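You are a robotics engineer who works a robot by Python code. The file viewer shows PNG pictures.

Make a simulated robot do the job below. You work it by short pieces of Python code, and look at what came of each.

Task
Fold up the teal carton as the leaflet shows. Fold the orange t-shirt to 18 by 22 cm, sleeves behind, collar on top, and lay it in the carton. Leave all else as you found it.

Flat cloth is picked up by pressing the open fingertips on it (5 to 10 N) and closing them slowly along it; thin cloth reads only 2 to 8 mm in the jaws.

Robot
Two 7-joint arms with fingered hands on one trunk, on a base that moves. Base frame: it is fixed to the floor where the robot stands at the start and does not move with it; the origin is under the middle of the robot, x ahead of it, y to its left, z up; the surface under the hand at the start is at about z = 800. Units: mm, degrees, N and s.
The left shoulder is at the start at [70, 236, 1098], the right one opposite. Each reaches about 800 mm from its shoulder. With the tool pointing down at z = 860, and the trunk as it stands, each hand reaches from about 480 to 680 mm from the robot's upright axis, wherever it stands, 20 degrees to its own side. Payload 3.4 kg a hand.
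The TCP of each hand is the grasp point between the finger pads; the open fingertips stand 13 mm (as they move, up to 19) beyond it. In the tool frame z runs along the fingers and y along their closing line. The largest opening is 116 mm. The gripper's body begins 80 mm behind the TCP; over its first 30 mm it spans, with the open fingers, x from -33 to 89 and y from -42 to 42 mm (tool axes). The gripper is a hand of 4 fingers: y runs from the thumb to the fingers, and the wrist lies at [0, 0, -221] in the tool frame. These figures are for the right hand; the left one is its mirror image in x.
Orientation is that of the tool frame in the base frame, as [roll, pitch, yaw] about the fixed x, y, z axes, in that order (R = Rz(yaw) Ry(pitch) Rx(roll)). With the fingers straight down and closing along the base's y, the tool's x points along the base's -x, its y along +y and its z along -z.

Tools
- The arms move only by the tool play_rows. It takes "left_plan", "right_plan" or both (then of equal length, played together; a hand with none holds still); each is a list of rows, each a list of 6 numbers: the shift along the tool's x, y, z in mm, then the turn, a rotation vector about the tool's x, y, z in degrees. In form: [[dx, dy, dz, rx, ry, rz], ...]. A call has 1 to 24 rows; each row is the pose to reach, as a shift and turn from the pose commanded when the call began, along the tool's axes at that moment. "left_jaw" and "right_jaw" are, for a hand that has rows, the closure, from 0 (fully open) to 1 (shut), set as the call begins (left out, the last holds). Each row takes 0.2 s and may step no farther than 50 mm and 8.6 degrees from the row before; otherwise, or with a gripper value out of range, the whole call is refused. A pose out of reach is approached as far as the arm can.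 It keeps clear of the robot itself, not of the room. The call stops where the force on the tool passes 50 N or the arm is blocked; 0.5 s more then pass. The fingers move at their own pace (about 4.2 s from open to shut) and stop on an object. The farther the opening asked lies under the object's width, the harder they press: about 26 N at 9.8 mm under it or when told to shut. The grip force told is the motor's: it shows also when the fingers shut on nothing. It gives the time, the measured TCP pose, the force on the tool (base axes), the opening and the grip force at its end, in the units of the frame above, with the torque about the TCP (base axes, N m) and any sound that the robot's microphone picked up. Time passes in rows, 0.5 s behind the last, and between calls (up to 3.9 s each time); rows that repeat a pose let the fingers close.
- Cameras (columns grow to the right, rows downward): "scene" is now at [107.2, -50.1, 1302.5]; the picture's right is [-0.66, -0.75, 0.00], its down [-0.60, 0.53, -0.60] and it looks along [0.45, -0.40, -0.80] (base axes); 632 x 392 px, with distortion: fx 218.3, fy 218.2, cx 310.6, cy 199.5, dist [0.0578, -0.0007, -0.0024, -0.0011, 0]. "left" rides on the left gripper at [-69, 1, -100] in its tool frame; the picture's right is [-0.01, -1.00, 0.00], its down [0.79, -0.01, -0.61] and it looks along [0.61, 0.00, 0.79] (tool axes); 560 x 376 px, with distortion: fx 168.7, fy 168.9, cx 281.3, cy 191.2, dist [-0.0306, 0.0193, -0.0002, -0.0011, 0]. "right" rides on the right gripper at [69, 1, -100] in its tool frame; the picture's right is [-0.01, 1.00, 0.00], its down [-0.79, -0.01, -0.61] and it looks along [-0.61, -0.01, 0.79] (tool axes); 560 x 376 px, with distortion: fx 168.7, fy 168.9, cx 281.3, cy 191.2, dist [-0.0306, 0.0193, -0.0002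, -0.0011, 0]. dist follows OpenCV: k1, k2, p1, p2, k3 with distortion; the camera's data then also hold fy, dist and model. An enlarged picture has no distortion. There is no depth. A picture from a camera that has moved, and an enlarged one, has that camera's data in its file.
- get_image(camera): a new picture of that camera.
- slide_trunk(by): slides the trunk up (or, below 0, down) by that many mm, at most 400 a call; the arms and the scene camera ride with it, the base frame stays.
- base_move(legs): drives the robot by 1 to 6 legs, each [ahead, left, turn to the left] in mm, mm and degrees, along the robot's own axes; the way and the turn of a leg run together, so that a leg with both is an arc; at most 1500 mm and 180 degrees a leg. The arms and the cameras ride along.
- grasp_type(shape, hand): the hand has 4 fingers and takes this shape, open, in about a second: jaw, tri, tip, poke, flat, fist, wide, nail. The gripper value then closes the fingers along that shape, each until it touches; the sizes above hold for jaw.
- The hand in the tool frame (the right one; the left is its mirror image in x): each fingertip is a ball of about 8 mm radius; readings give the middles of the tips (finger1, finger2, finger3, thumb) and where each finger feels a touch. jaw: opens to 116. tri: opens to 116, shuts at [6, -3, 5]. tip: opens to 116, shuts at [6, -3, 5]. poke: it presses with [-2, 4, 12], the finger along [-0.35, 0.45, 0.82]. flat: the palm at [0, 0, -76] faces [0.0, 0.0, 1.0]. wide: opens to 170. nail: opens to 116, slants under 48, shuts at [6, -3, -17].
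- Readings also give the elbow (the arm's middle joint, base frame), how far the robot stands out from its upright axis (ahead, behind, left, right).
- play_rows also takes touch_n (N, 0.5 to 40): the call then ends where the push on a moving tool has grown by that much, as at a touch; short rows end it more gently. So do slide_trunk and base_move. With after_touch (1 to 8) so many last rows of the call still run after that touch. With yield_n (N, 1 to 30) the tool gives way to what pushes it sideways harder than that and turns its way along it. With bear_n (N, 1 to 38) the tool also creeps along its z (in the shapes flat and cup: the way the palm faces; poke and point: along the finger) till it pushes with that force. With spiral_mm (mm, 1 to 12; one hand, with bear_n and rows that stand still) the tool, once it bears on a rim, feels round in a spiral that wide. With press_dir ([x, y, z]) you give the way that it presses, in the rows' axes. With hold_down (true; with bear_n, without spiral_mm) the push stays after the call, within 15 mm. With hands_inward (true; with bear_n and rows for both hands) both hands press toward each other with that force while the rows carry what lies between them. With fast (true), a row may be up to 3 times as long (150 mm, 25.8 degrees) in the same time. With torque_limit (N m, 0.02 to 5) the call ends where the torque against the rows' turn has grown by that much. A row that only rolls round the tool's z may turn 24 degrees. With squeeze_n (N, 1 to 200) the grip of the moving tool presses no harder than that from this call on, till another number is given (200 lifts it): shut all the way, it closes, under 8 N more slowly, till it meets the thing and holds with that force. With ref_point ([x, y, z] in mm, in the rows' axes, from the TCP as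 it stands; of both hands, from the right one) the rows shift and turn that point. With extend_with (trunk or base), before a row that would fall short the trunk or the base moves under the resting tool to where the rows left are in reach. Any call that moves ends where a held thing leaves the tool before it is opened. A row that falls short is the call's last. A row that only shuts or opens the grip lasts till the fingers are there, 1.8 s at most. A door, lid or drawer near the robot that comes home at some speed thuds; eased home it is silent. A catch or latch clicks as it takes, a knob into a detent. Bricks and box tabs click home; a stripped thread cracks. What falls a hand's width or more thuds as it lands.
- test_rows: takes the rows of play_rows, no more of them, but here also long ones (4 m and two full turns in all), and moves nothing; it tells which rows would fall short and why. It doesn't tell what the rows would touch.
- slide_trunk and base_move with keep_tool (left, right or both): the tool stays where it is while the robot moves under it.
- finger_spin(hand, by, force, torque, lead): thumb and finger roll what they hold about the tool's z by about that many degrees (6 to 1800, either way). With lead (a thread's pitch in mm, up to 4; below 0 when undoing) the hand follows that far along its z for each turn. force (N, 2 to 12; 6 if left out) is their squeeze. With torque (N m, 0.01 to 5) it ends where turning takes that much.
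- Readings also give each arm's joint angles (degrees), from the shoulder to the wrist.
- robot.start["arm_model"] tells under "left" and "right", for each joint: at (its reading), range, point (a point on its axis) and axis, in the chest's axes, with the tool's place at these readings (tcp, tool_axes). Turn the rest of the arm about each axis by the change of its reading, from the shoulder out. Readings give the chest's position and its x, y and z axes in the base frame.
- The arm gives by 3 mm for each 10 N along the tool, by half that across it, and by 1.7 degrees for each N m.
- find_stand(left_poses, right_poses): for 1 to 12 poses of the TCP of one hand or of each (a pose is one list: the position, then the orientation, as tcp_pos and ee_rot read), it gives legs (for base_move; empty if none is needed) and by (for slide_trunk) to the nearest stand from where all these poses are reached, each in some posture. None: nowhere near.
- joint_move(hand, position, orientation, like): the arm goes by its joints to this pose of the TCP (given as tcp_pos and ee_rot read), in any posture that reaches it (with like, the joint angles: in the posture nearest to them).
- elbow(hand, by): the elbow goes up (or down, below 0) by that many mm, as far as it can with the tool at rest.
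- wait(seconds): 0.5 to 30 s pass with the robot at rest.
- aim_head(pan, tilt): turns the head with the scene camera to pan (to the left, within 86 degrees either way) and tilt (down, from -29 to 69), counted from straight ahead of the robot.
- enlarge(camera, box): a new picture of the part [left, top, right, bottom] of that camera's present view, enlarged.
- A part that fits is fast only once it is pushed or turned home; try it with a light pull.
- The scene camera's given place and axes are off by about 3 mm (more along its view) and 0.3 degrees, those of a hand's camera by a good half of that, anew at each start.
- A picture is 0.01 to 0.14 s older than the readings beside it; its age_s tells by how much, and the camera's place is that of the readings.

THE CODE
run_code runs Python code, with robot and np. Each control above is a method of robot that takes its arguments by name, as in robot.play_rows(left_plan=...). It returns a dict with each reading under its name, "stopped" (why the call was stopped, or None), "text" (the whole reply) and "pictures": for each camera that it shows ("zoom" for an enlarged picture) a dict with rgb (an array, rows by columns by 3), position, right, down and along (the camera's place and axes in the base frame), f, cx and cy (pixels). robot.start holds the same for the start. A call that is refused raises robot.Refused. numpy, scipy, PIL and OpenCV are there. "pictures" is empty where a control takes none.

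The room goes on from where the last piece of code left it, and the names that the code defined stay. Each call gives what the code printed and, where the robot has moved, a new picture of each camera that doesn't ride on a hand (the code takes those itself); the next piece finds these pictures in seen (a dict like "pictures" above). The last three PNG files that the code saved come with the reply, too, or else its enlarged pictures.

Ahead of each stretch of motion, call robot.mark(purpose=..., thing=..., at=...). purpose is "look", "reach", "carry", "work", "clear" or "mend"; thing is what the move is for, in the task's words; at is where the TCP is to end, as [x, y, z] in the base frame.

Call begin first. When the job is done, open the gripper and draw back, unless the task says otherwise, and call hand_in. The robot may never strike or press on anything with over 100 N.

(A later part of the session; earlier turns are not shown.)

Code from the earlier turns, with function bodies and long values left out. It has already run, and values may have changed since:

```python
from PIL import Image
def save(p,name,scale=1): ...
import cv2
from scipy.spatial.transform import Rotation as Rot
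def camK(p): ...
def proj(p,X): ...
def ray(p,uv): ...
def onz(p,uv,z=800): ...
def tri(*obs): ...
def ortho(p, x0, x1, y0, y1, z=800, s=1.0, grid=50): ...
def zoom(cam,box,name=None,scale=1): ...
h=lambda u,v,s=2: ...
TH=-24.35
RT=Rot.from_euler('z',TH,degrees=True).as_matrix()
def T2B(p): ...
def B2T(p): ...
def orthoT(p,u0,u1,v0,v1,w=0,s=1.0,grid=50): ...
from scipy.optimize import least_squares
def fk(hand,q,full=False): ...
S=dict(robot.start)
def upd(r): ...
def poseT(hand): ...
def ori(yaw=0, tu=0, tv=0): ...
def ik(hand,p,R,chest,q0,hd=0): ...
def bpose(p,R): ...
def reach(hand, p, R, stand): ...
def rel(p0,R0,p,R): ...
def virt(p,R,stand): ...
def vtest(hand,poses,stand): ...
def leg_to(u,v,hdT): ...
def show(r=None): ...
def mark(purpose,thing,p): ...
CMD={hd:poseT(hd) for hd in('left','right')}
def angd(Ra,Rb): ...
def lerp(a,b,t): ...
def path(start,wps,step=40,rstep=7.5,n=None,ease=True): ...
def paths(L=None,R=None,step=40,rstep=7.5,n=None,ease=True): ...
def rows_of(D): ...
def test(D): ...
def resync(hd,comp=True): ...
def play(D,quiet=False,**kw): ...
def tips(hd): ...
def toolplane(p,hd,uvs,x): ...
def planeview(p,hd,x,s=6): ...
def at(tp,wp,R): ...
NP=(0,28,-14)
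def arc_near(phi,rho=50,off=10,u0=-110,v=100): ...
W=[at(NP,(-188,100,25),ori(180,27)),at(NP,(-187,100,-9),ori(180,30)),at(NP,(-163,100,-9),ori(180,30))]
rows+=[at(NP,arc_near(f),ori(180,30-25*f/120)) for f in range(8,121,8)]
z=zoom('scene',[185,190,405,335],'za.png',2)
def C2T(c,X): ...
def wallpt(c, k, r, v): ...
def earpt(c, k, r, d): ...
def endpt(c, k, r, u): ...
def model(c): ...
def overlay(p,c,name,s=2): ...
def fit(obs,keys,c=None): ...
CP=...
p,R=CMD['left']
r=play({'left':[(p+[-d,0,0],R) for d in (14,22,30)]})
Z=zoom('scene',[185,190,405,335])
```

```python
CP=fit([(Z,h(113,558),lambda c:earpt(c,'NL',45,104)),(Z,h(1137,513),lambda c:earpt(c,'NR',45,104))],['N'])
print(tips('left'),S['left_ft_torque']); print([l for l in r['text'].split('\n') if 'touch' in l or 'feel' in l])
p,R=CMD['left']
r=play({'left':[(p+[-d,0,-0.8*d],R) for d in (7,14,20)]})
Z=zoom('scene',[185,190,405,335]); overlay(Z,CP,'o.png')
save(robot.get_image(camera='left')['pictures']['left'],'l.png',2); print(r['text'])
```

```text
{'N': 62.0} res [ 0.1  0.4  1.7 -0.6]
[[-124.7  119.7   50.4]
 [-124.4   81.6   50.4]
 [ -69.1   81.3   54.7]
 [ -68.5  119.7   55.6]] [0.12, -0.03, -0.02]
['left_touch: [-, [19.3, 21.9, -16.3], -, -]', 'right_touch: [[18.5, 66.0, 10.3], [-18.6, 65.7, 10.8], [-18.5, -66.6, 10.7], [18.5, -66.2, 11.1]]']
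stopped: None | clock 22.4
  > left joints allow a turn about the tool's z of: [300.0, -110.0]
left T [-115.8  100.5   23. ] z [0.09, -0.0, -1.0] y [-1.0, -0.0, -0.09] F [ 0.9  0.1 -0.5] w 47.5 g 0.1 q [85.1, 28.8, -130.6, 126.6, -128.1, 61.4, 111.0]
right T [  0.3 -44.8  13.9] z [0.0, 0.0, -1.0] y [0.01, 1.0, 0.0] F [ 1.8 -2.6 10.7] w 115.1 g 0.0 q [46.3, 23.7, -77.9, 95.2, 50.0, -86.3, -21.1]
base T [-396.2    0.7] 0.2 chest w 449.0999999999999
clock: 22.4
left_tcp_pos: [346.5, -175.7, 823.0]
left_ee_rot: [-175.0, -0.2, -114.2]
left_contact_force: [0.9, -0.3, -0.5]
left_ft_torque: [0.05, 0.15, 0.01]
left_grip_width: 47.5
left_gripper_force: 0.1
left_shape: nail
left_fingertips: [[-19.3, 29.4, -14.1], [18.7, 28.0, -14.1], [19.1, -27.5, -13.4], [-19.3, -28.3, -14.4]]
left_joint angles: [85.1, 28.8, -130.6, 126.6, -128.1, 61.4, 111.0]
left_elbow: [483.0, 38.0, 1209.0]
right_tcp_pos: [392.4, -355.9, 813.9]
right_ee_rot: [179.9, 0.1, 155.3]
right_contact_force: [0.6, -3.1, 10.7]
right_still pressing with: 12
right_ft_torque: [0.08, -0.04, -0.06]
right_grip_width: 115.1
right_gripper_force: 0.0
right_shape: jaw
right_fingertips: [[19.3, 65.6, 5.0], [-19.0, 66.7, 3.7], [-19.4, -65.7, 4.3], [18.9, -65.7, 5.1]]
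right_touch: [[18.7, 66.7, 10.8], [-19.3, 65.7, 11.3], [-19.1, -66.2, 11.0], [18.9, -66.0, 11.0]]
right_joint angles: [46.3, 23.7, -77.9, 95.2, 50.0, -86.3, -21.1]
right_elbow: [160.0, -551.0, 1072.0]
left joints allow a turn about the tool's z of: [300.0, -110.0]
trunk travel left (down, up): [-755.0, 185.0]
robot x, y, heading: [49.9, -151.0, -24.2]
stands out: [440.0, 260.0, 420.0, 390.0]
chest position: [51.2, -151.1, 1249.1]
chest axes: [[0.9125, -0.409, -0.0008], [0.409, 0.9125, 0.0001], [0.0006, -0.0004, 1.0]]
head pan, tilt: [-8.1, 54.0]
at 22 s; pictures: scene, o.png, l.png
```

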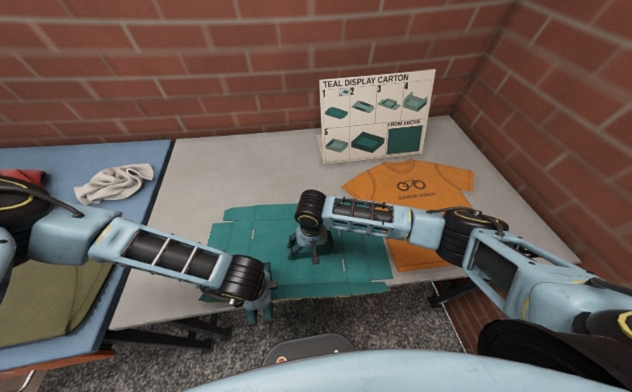

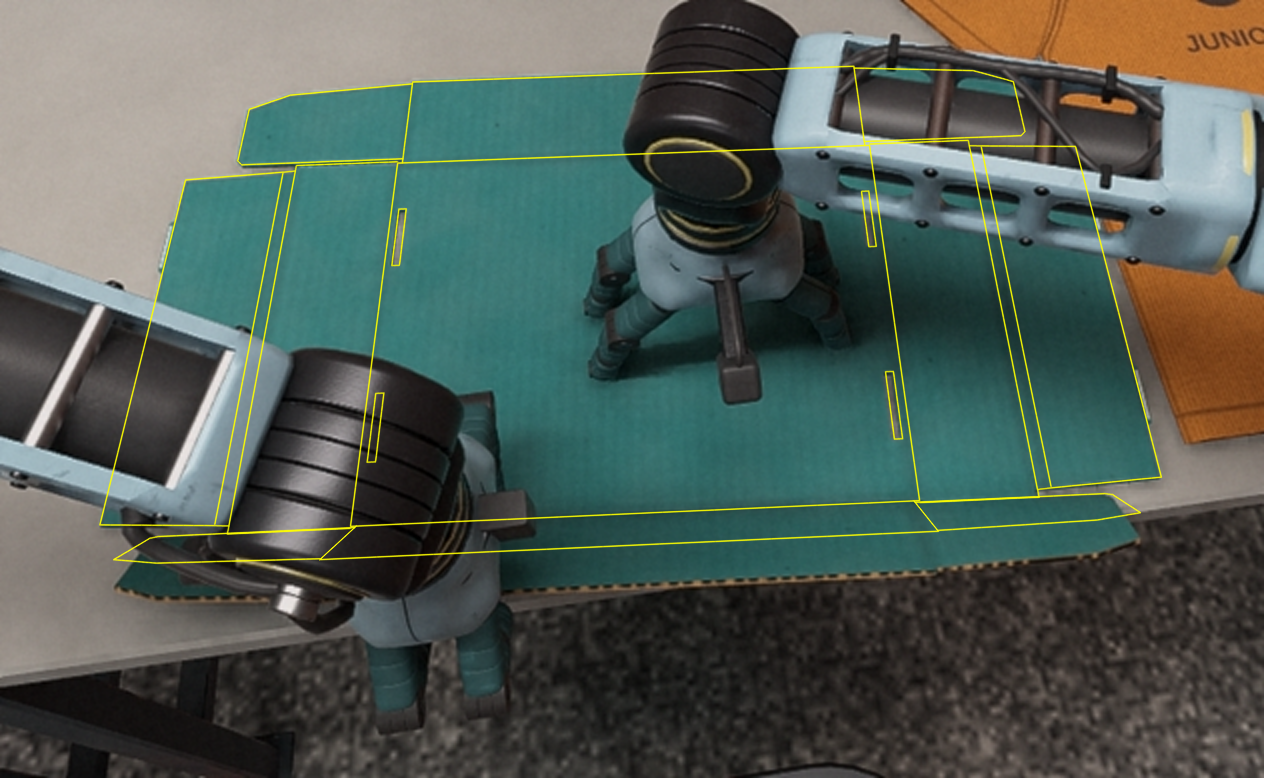

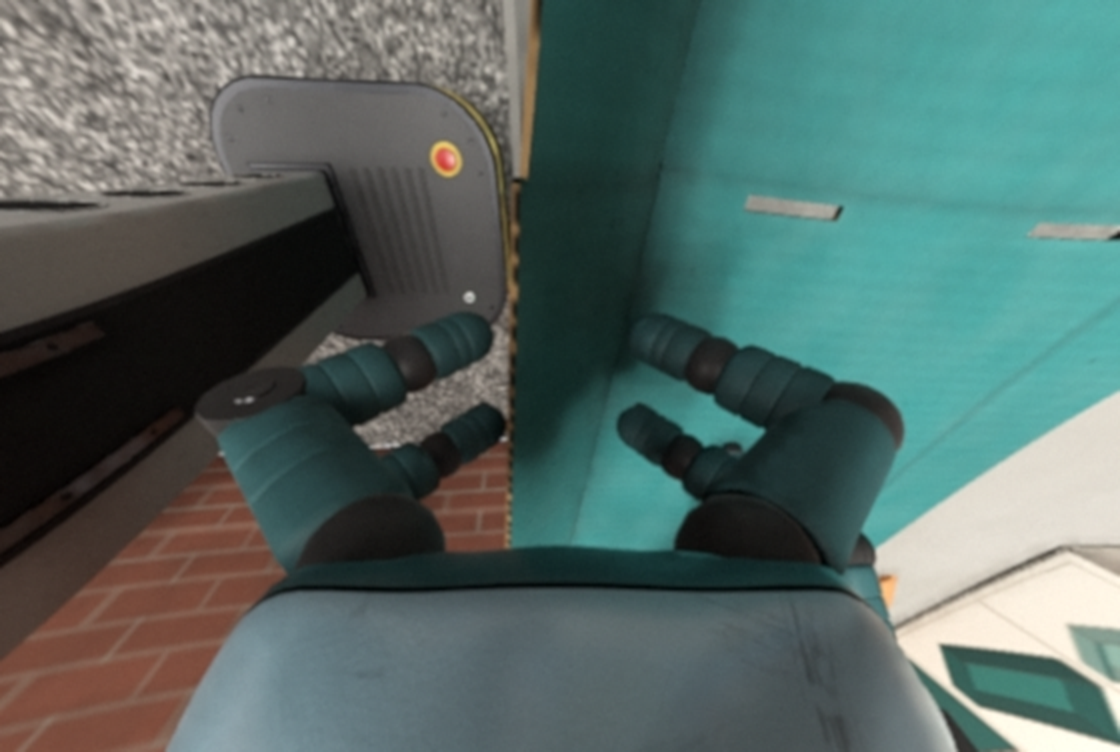

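```python
CP=fit([(Z,h(115,588),lambda c:earpt(c,'NL',45,104)),(Z,h(1138,540),lambda c:earpt(c,'NR',45,104)),(Z,h(937,573),lambda c:wallpt(c,'N',62,-146.5))],['N'])
def show(r=None):
    if r is not None:
        upd(r); print('stopped:',r['stopped'],'| clock',r.get('clock'))
        for l in r['text'].split('\n'):
            if ('_touch' in l or 'still' in l) or not any(l.startswith(k) for k in('left_','right_','chest','stands','trunk travel','head pan','clock','robot x','left joints','right joints')): print('  >',l)
    for hd in('left','right'):
        p,R=poseT(hd); print(hd,'T',p,'z',np.round(R[:,2],2).tolist(),'y',np.round(R[:,1],2).tolist(),'F',np.array(S[hd+'_contact_force'])@RT,'w',S[hd+'_grip_width'],'g',S[hd+'_gripper_force'],'q',S[hd+'_joint angles'])
    x,y,hd=S['robot x, y, heading']; print('base T',B2T([x,y,0])[:2],round(hd-TH,1),'chest w',round(S['chest position'][2]-800))
```

```text
{'N': 43.6} res [-0.2  0.3  1.4  0.5  1.  -0.6]
at 22 s; pictures: none, as the robot has not moved
```

```python
def cpose(c,tp,wp,R):
    Rz=Rot.from_euler('z',c['yaw'],degrees=True).as_matrix(); return at(tp,C2T(c,wp),Rz@R)
mark('work','teal carton',(-15,90,12))
p,R=poseT('right'); CMD['right']=(p-[0,0,3.3],CMD['right'][1])
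r=play({'right':[CMD['right']]*3},bear_n=28,hold_down=True)
def offn(f): return 10+3*np.clip((f-120)/45,0,1)
rows=[cpose(CP,NP,arc_near(f,50,offn(f),v=92),ori(180+5.4*max(0,(70-f)/30),5)) for f in range(48,161,8)]
r=play({'left':rows})
Z=zoom('scene',[185,190,405,335]); CP['N']=160; overlay(Z,CP,'o.png')
save(robot.get_image(camera='left')['pictures']['left'],'l.png',2)
```

```text
stopped: None | clock 23.6
  > right_still pressing with: 28
  > right_touch: [[18.7, 65.9, 9.7], [-18.8, 65.6, 9.3], [-18.7, -66.8, 10.1], [17.5, -66.6, 10.0]]
left T [-116.7  100.5   23.1] z [0.09, -0.0, -1.0] y [-1.0, -0.0, -0.09] F [ 0.8 -0.2 -0.6] w 47.5 g 0.0 q [85.0, 28.8, -130.6, 126.5, -128.1, 61.4, 111.0]
right T [  0.1 -44.2  13. ] z [0.01, 0.0, -1.0] y [0.01, 1.0, 0.0] F [ 2.  -2.7 29. ] w 115.7 g 0.0 q [46.2, 23.6, -78.0, 95.0, 49.5, -86.0, -21.0]
base T [-396.2    0.7] 0.2 chest w 449
stopped: None | clock 27.2
  > left_touch: [[-18.8, 26.3, -4.9], [19.0, 27.4, -4.9], -, -]
  > right_still pressing with: 28
  > right_touch: [[18.7, 65.9, 11.0], [-18.3, 66.4, 11.0], [-17.9, -66.4, 10.5], [17.7, -65.6, 10.0]]
left T [-26.2  93.2  27.3] z [0.07, -0.01, -1.0] y [-0.99, 0.1, -0.07] F [-17.2   4.4  20. ] w 46.8 g 0.0 q [85.7, 28.2, -123.8, 109.6, -112.3, 57.5, 84.3]
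right T [ -0.  -44.1  13.3] z [0.01, 0.0, -1.0] y [0.01, 1.0, 0.0] F [ 5.8 -4.1 27.5] w 115.8 g 0.0 q [46.2, 23.4, -78.0, 94.5, 49.4, -85.8, -21.2]
base T [-396.3    0.8] 0.2 chest w 450
at 27 s; pictures: scene, o.png, l.png
```

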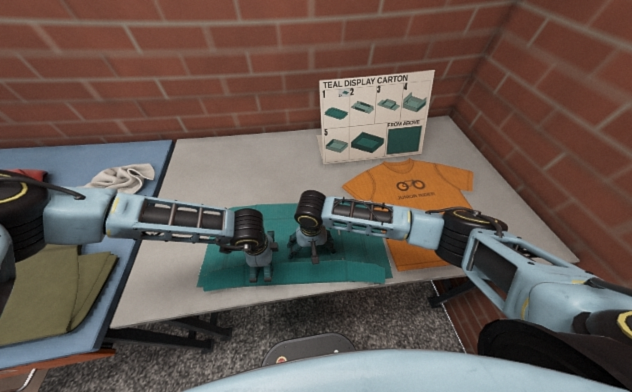

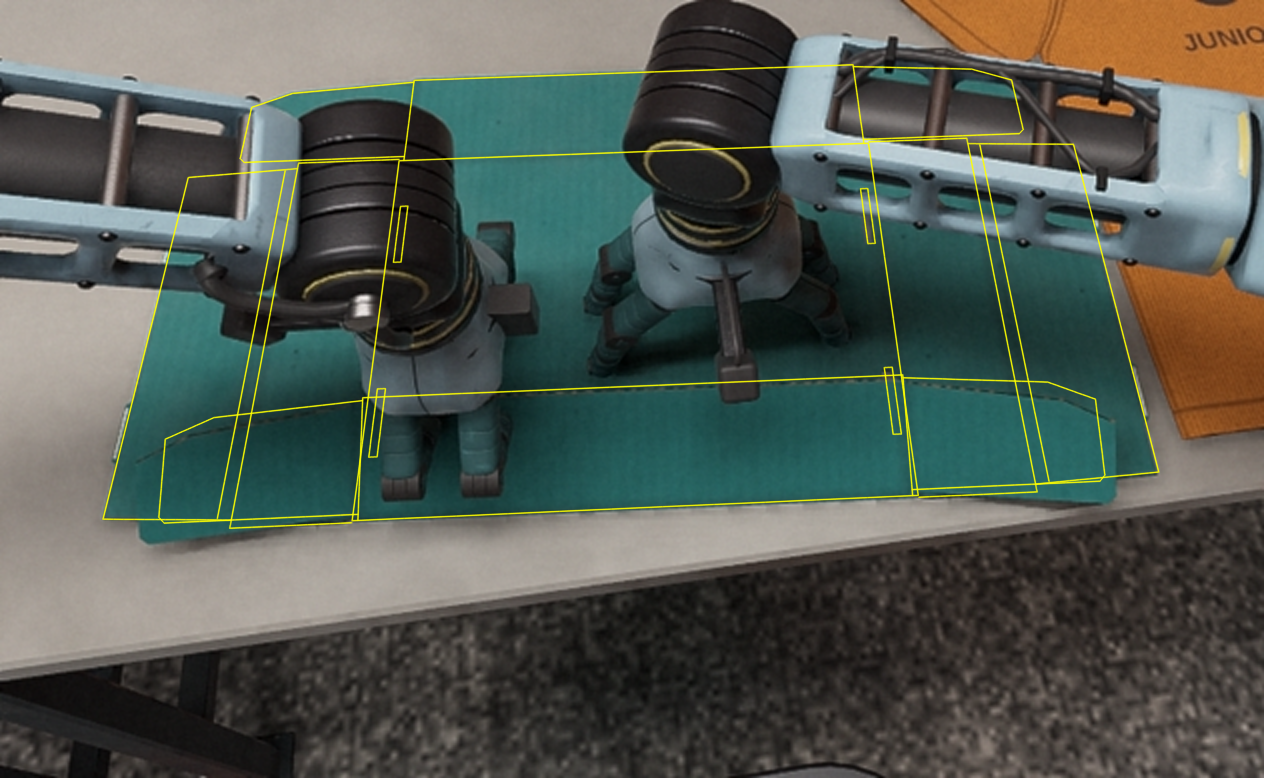

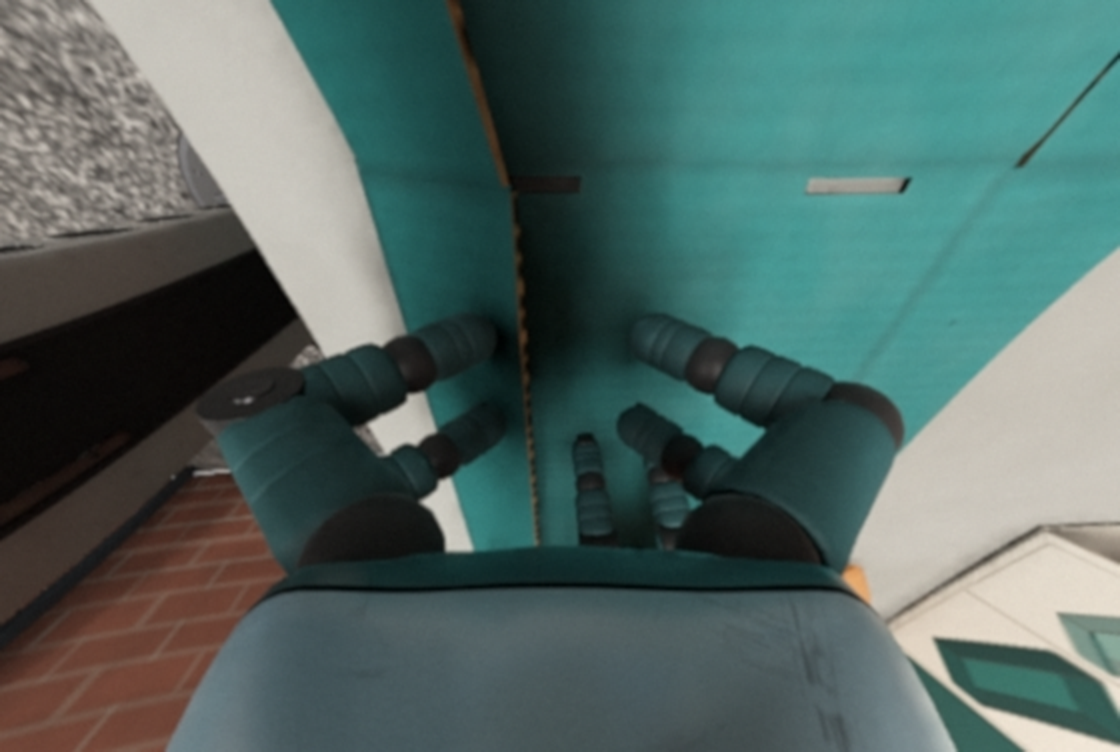

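```python
pl=robot.get_image(camera='left')['pictures']['left']
CP=fit([(pl,h(512,190),lambda c:wallpt(c,'N',62,146.5)),(Z,h(903,377),lambda c:wallpt(c,'N',62,-146.5)),(Z,h(137,462),lambda c:earpt(c,'NL',45,104)),(Z,h(1116,421),lambda c:earpt(c,'NR',45,104))],['N','NL','NR'])
mark('clear','teal carton',(-85,95,40))
CMD['left']=rows[-1]
rows=[cpose(CP,NP,arc_near(f,50,offn(f),v=92),ori(180,5)) for f in range(148,75,-12)]
r=play({'left':rows})
Z=zoom('scene',[185,190,405,335]); overlay(Z,CP,'o.png')
pl=robot.get_image(camera='left')['pictures']['left'];save(pl,'l.png',2)
```

```text
{'N': 143.7, 'NL': -16.2, 'NR': -17.8} res [ 2.1  7.   2.5  0.8 -0.1 -0.1 -0.3  0. ]
stopped: None | clock 30.0
  > right_still pressing with: 28
  > right_touch: [[18.9, 66.0, 9.9], [-18.9, 65.8, 9.4], [-19.0, -66.1, 10.0], [18.0, -65.9, 10.3]]
left T [-81.8  99.5  36. ] z [0.09, -0.01, -1.0] y [-0.99, 0.09, -0.09] F [-0.  -0.1  0.3] w 47.7 g 0.1 q [86.6, 31.2, -126.6, 123.1, -121.6, 60.9, 97.0]
right T [  0.2 -44.3  13.2] z [0.01, 0.0, -1.0] y [0.01, 1.0, 0.0] F [ 1.1 -3.8 28.5] w 115.5 g 0.0 q [46.3, 23.5, -77.9, 95.0, 49.7, -86.2, -21.1]
base T [-396.2    0.7] 0.2 chest w 448
at 30 s; pictures: scene, o.png, l.png
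```

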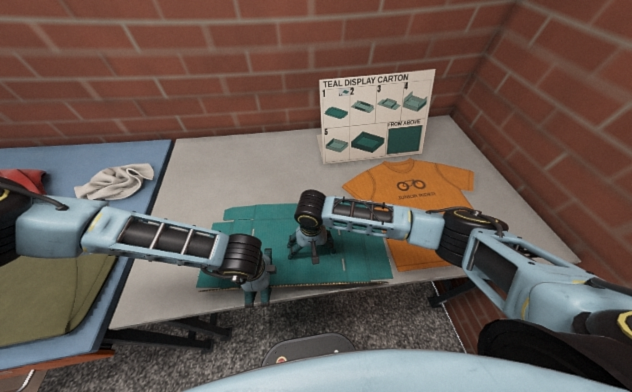

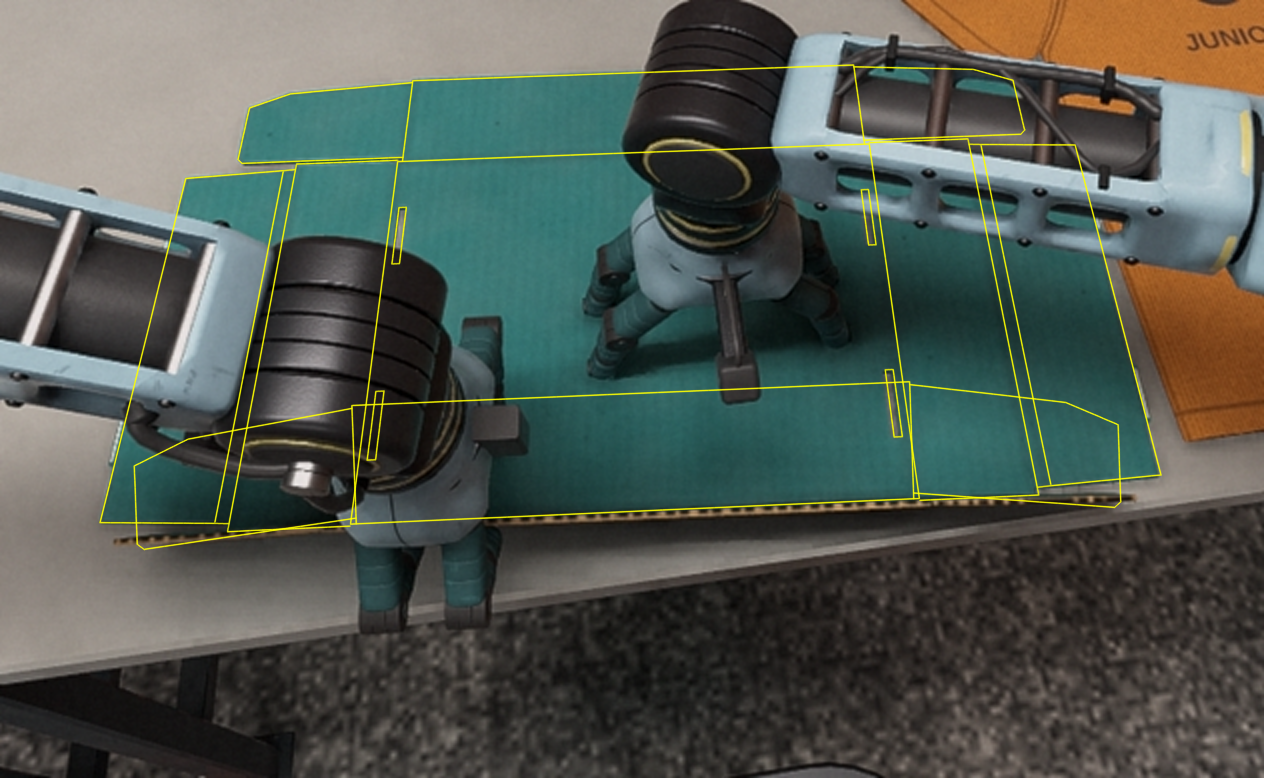

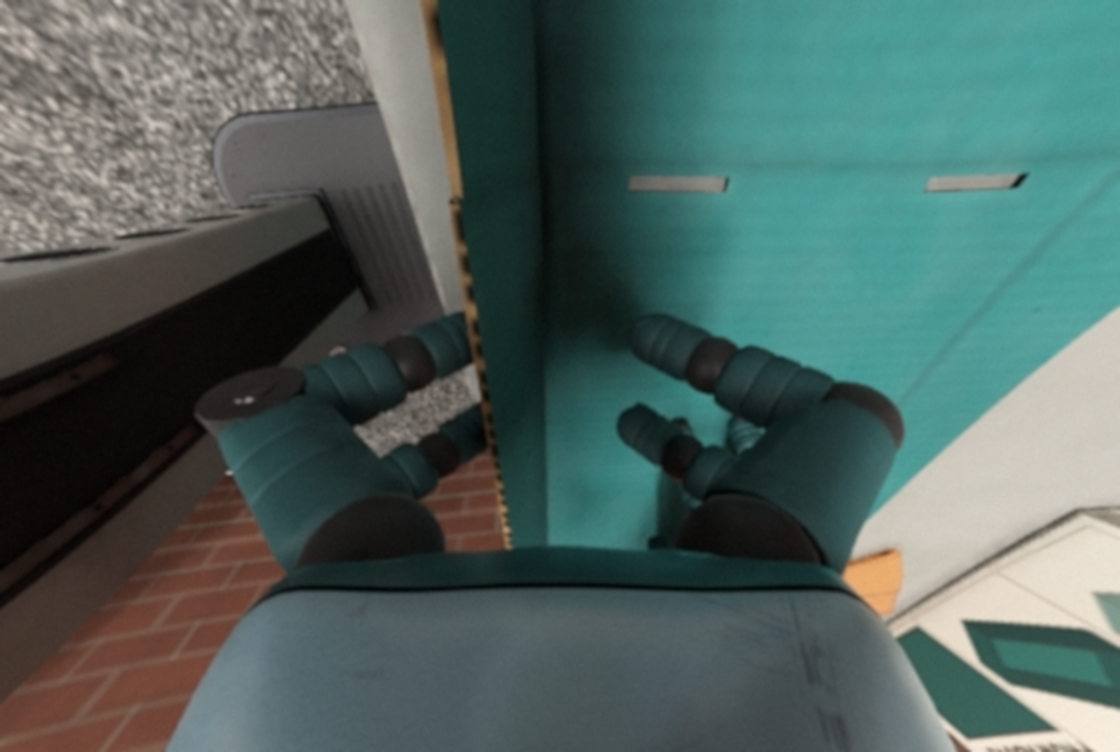

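```python
CP.update(N=75,NL=0,NR=0)
CP=fit([(pl,h(455,200),lambda c:wallpt(c,'N',62,146.5)),(Z,h(114,541),lambda c:earpt(c,'NL',45,104)),(Z,h(1134,496),lambda c:earpt(c,'NR',45,104))],['N','NL','NR'])
overlay(pl,CP,'l.png'); print(tips('left'),S['left_fingertips'])
```

```text
{'N': 72.4, 'NL': -0.6, 'NR': -0.8} res [-0.7 10.9  0.2  0.   2.  -0.3]
[[-109.4  121.3   47.3]
 [-112.9   83.3   47.1]
 [ -57.4   78.1   51.8]
 [ -53.2  116.3   52.8]] [[-19.1, 28.4, -13.9], [19.0, 28.4, -13.6], [19.1, -27.5, -13.4], [-19.3, -28.3, -14.4]]
at 30 s; pictures: l.png
```

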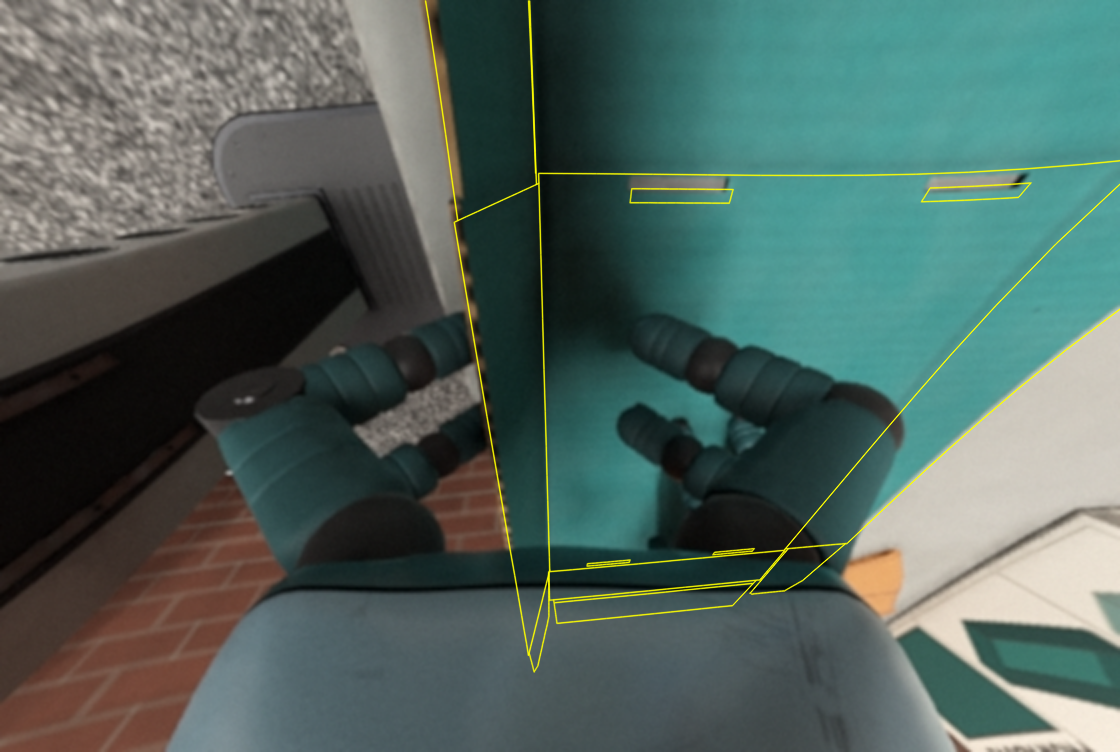

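```python
def Rz(a): return Rot.from_euler('z',a,degrees=True).as_matrix()
mark('reach','teal carton',(120,142,30))
pR,RR=poseT('right'); resync('right'); print(CMD['right'][0])
cR=Rz(-CP['yaw'])@(pR-[CP['u'],CP['v'],0])
tgt=np.array([-35+cR[0],50+cR[1],10.5]); Rt=Rz(5.4)@ori(90)
pL,RL=CMD['left']
L1=[(pL+[-3,0,10],RL),(pL+[-6,0,25],RL),(pL+[-3,3,45],RL)]
Lw=path(L1[-1],[((0,135,100),ori(180,0)),((95,142,70),ori(180,-5)),at((0,-27,-4),(147,142,22),ori(180,-5))],n=12)
R1=[(np.array([pR[0],pR[1],w]),ori(90)) for w in(7.5,9.5,10.5)]
Rw=path(R1[-1],[(tgt,Rt)],n=12)
D={'left':L1+Lw,'right':R1+Rw}
if test(D):
    r=play(D)
    Z=zoom('scene',[185,190,405,345]); CP.update(u=-35,v=50,yaw=0,NL=0,NR=0); overlay(Z,CP,'o.png')
    pl=robot.get_image(camera='left')['pictures']['left'];overlay(pl,CP,'l.png')
    pr=robot.get_image(camera='right')['pictures']['right'];overlay(pr,CP,'r.png')
```

```text
[  0.  -43.7   4.6]
15 rows: every row is in reach
stopped: None | clock 34.5
  > right_touch: [[19.1, 66.9, 9.8], [-19.5, 67.0, 11.2], [-19.4, -66.6, 10.0], [18.7, -66.8, 10.3]]
left T [119.7 142.5  19.8] z [-0.08, 0.0, -1.0] y [-1.0, 0.0, 0.08] F [-0.5 -0.1 -0.6] w 47.9 g 0.1 q [79.8, 20.9, -114.7, 65.3, -83.3, 63.7, 43.7]
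right T [-42.5   5.9  13.3] z [0.0, 0.0, -1.0] y [-0.09, 1.0, 0.0] F [ 4.  -3.6 16. ] w 115.2 g 0.1 q [45.0, 16.7, -81.7, 96.7, 46.5, -88.8, -17.8]
base T [-396.2    0.7] 0.2 chest w 449
at 35 s; pictures: scene, o.png, l.png, r.png
```

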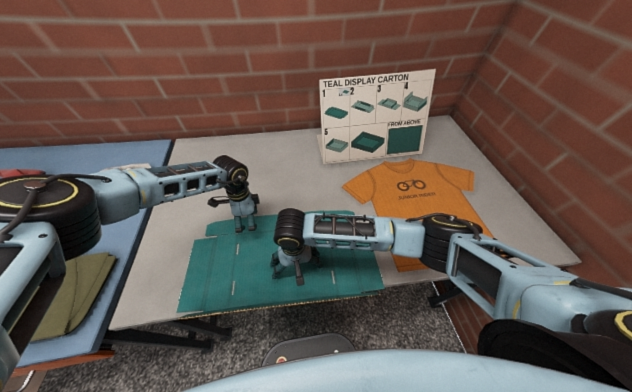

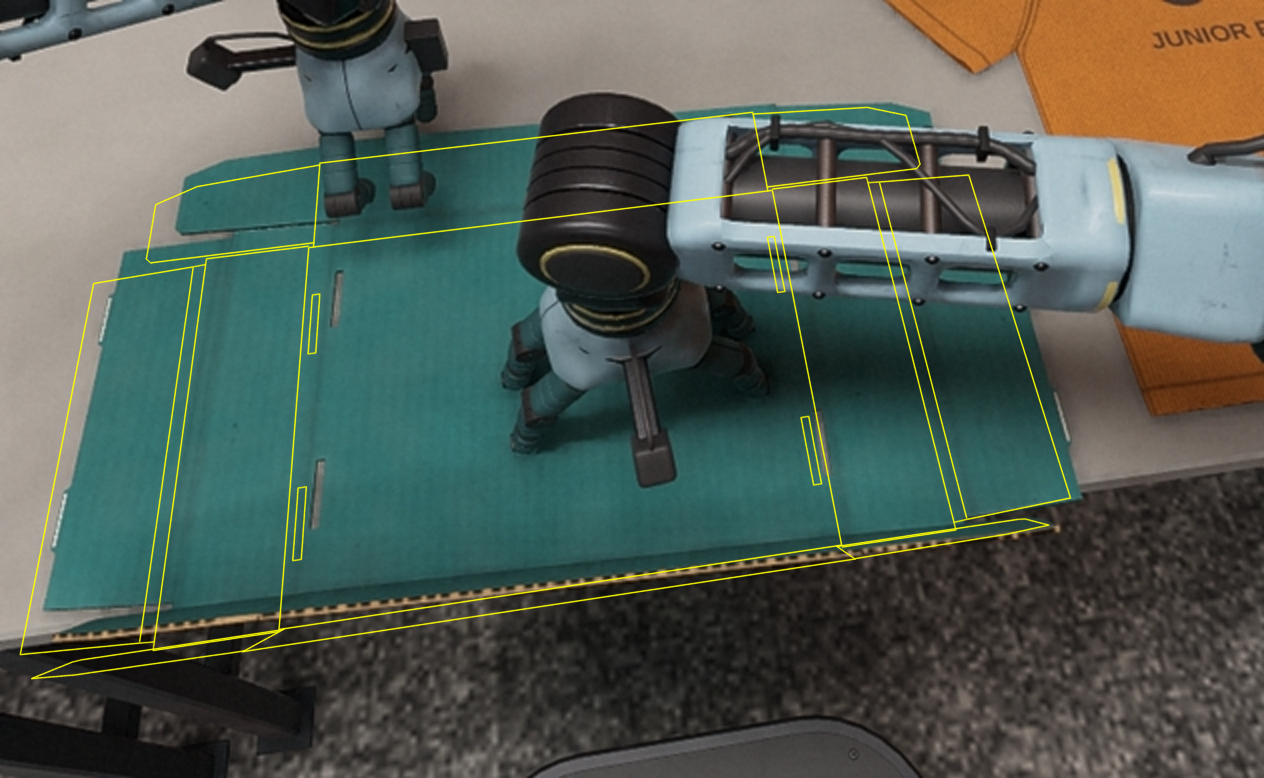

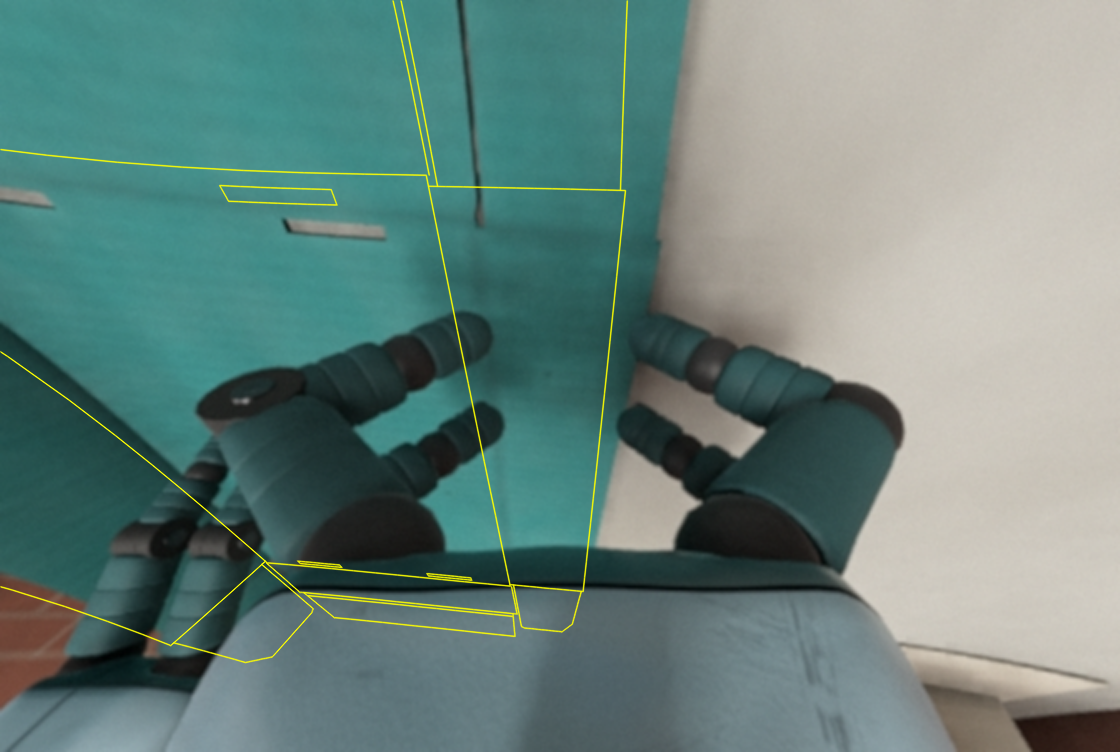

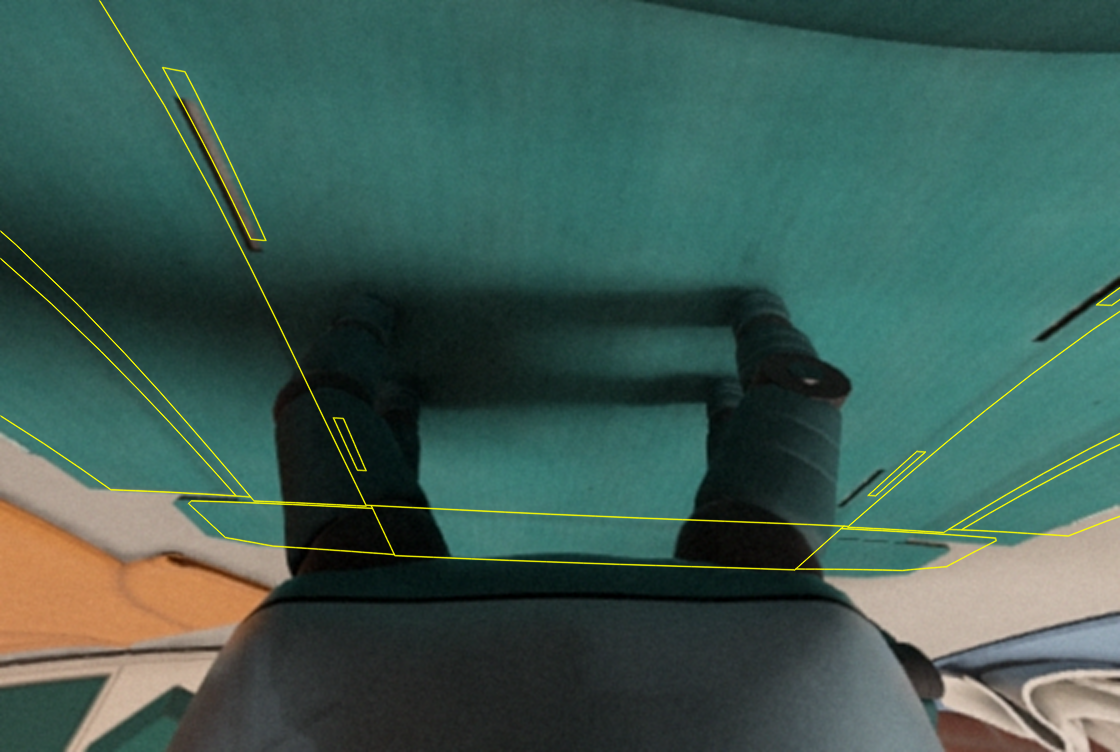

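```python
slot=lambda s,t:(lambda c:(s*58,t*142.7,1.5))
obsS=[(Z,h(44,608),lambda c:endpt(c,'L',131,-103.5)),(Z,h(123,252),lambda c:endpt(c,'L',131,103.5)),(Z,h(1081,498),lambda c:endpt(c,'R',131,-103.5)),(Z,h(318,494),slot(-1,1)),(Z,h(337,299),slot(1,1)),(Z,h(775,103),lambda c:wallpt(c,'F',62,-146.5)),(Z,h(52,637),lambda c:earpt(c,'NL',45,104)),(Z,h(1060,530),lambda c:earpt(c,'NR',45,104))]
cs=fit(obsS,['u','v','yaw','N'])
cl=fit([(pl,h(335,229),slot(1,1)),(pl,h(661,241),lambda c:wallpt(c,'F',62,146.5)),(pl,h(52,201),lambda c:(-39,142.7,1))],['u','v','yaw'],cs)
cr=fit([(pr,h(182,99),lambda c:(-77,-142.7,2)),(pr,h(254,250),lambda c:(-39,-142.7,2)),(pr,h(1040,339),lambda c:(-39,142.7,2)),(pr,h(863,487),slot(1,1))],['u','v','yaw'],cs)
Zl=zoom('left',[270,90,400,250],'za.png',2)
```

```text
{'u': -25.6, 'v': 39.3, 'yaw': -2.2, 'N': 68.9} res [-1.   0.6  0.1 -0.6  0.6  0.1 -0.3 -0.7 -0.  -0.6  0.5  0.7  0.2  0.5  0.1 -0.6]
{'u': -26.0, 'v': 41.9, 'yaw': -2.1} res [-0.7  0.4  1.3  0.2 -0.7  0.6]
{'u': -25.1, 'v': 45.2, 'yaw': -2.0} res [-1.  -1.   0.3  2.2  1.   1.5  0.4  1.2]
at 35 s; pictures: za.png
```

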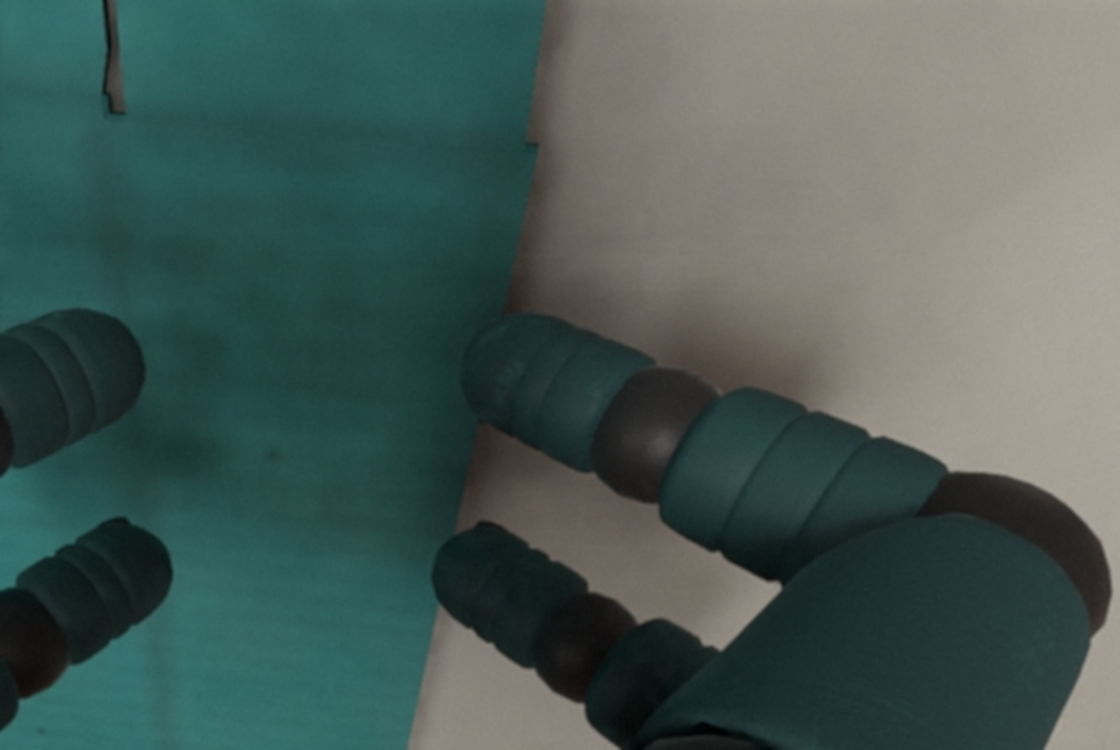

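```python
CP=dict(cs); CP.update(u=-25.7,v=43,yaw=-2.1)
def sc(p):  # scene picture with its calibration offset taken out
    q=dict(p); q['position']=np.array(p['position'])+RT@[0,3.7,0]; return q
mark('work','teal carton',(130,132,5))
r=play({'right':[CMD['right']]*3},bear_n=28,hold_down=True,quiet=True)
NE=(0,-27,-4)
rows=[cpose(CP,NE,(179,95,w),ori(180,-5)) for w in(14,7,3,2,2,2)]
r=play({'left':rows},bear_n=3); print(S['left_fingertips'])
p,R=poseT('left'); print('nail',Rz(-CP['yaw'])@(p+R@NE-[CP['u'],CP['v'],0]))
Zl=zoom('left',[270,90,400,250],'za.png',2)
```

```text
stopped: None | clock 37.6
  > left_touch: [-, -, [19.7, -28.2, -5.2], [-18.8, -28.3, -4.8]]
  > right_still pressing with: 28
  > right_touch: [[19.1, 67.7, 10.3], [-18.3, 67.3, 10.4], [-18.6, -67.4, 10.2], [19.7, -66.3, 10.6]]
left T [128.8 132.4  -2.3] z [-0.08, 0.0, -1.0] y [-1.0, 0.03, 0.08] F [-0.5 -0.1  4.3] w 46.9 g 0.1 q [75.8, 15.6, -114.0, 55.9, -82.8, 62.9, 38.6]
right T [-42.7   6.1  12.9] z [0.01, -0.0, -1.0] y [-0.09, 1.0, -0.0] F [ 4.8 -4.6 26.7] w 115.1 g 0.1 q [44.9, 16.5, -81.8, 96.4, 46.3, -88.8, -17.9]
base T [-396.2    0.7] 0.2 chest w 449
[[-19.0, 28.9, -12.8], [19.2, 29.7, -13.0], [19.1, -27.5, -13.4], [-19.3, -28.3, -14.4]]
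nail [178.3  95.1  -0.4]
at 38 s; pictures: scene, za.png
```

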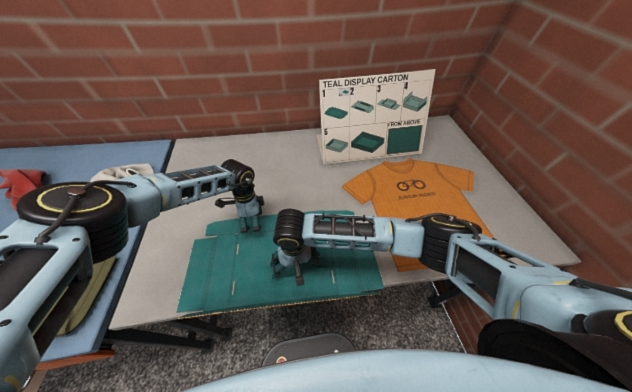

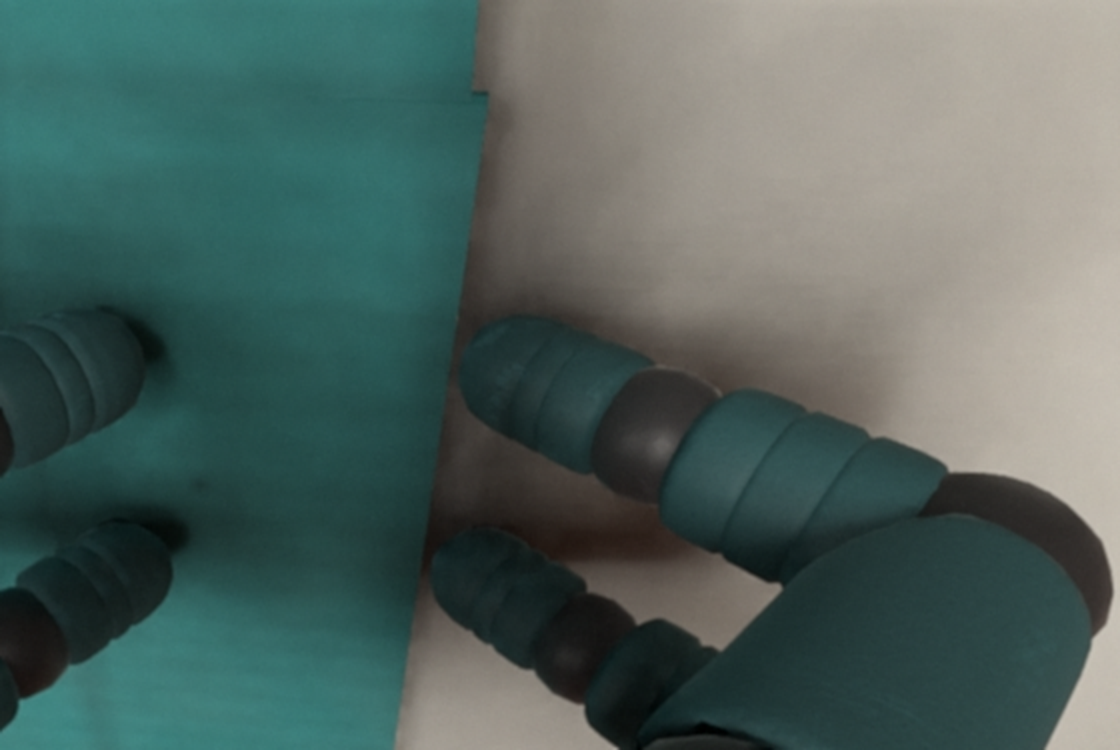

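```python
p,R=CMD['left']; eu=Rz(CP['yaw'])@[1,0,0]
r=play({'left':[(p-d*eu,R) for d in(2.5,5,7.5,9.5,10.5,10.5)]},bear_n=3,press_dir=[float(a) for a in R.T@[0,0,-1]]); print(S['left_fingertips'])
p,R=poseT('left'); print('nail',Rz(-CP['yaw'])@(p+R@NE-[CP['u'],CP['v'],0]))
Zl=zoom('left',[270,90,400,250],'za.png',2)
Z=zoom('scene',[185,170,305,260],'zb.png',2)
```

```text
stopped: None | clock 39.5
  > left_touch: [-, -, [16.6, -28.2, -5.7], [-19.8, -29.8, -4.5]]
  > right_still pressing with: 28
  > right_touch: [[19.2, 65.2, 10.1], [-19.1, 66.2, 10.0], [-19.6, -65.4, 10.7], [19.1, -65.7, 10.8]]
left T [120.3 132.6  -0.6] z [-0.08, 0.0, -1.0] y [-1.0, 0.03, 0.08] F [ 6.2 -0.6  4.5] w 48.2 g 0.1 q [76.8, 17.5, -114.7, 60.5, -83.9, 62.2, 41.2]
right T [-42.9   6.4  13. ] z [0.01, -0.0, -1.0] y [-0.09, 1.0, -0.0] F [ 2.8 -3.8 27.4] w 115.2 g 0.1 q [44.9, 16.5, -81.8, 96.5, 46.3, -88.8, -17.8]
base T [-396.1    0.7] 0.2 chest w 449
[[-19.0, 28.9, -12.8], [19.2, 29.7, -13.0], [18.6, -29.1, -13.7], [-18.7, -29.5, -12.7]]
nail [169.9  95.    1.3]
at 39 s; pictures: scene, za.png, zb.png
```

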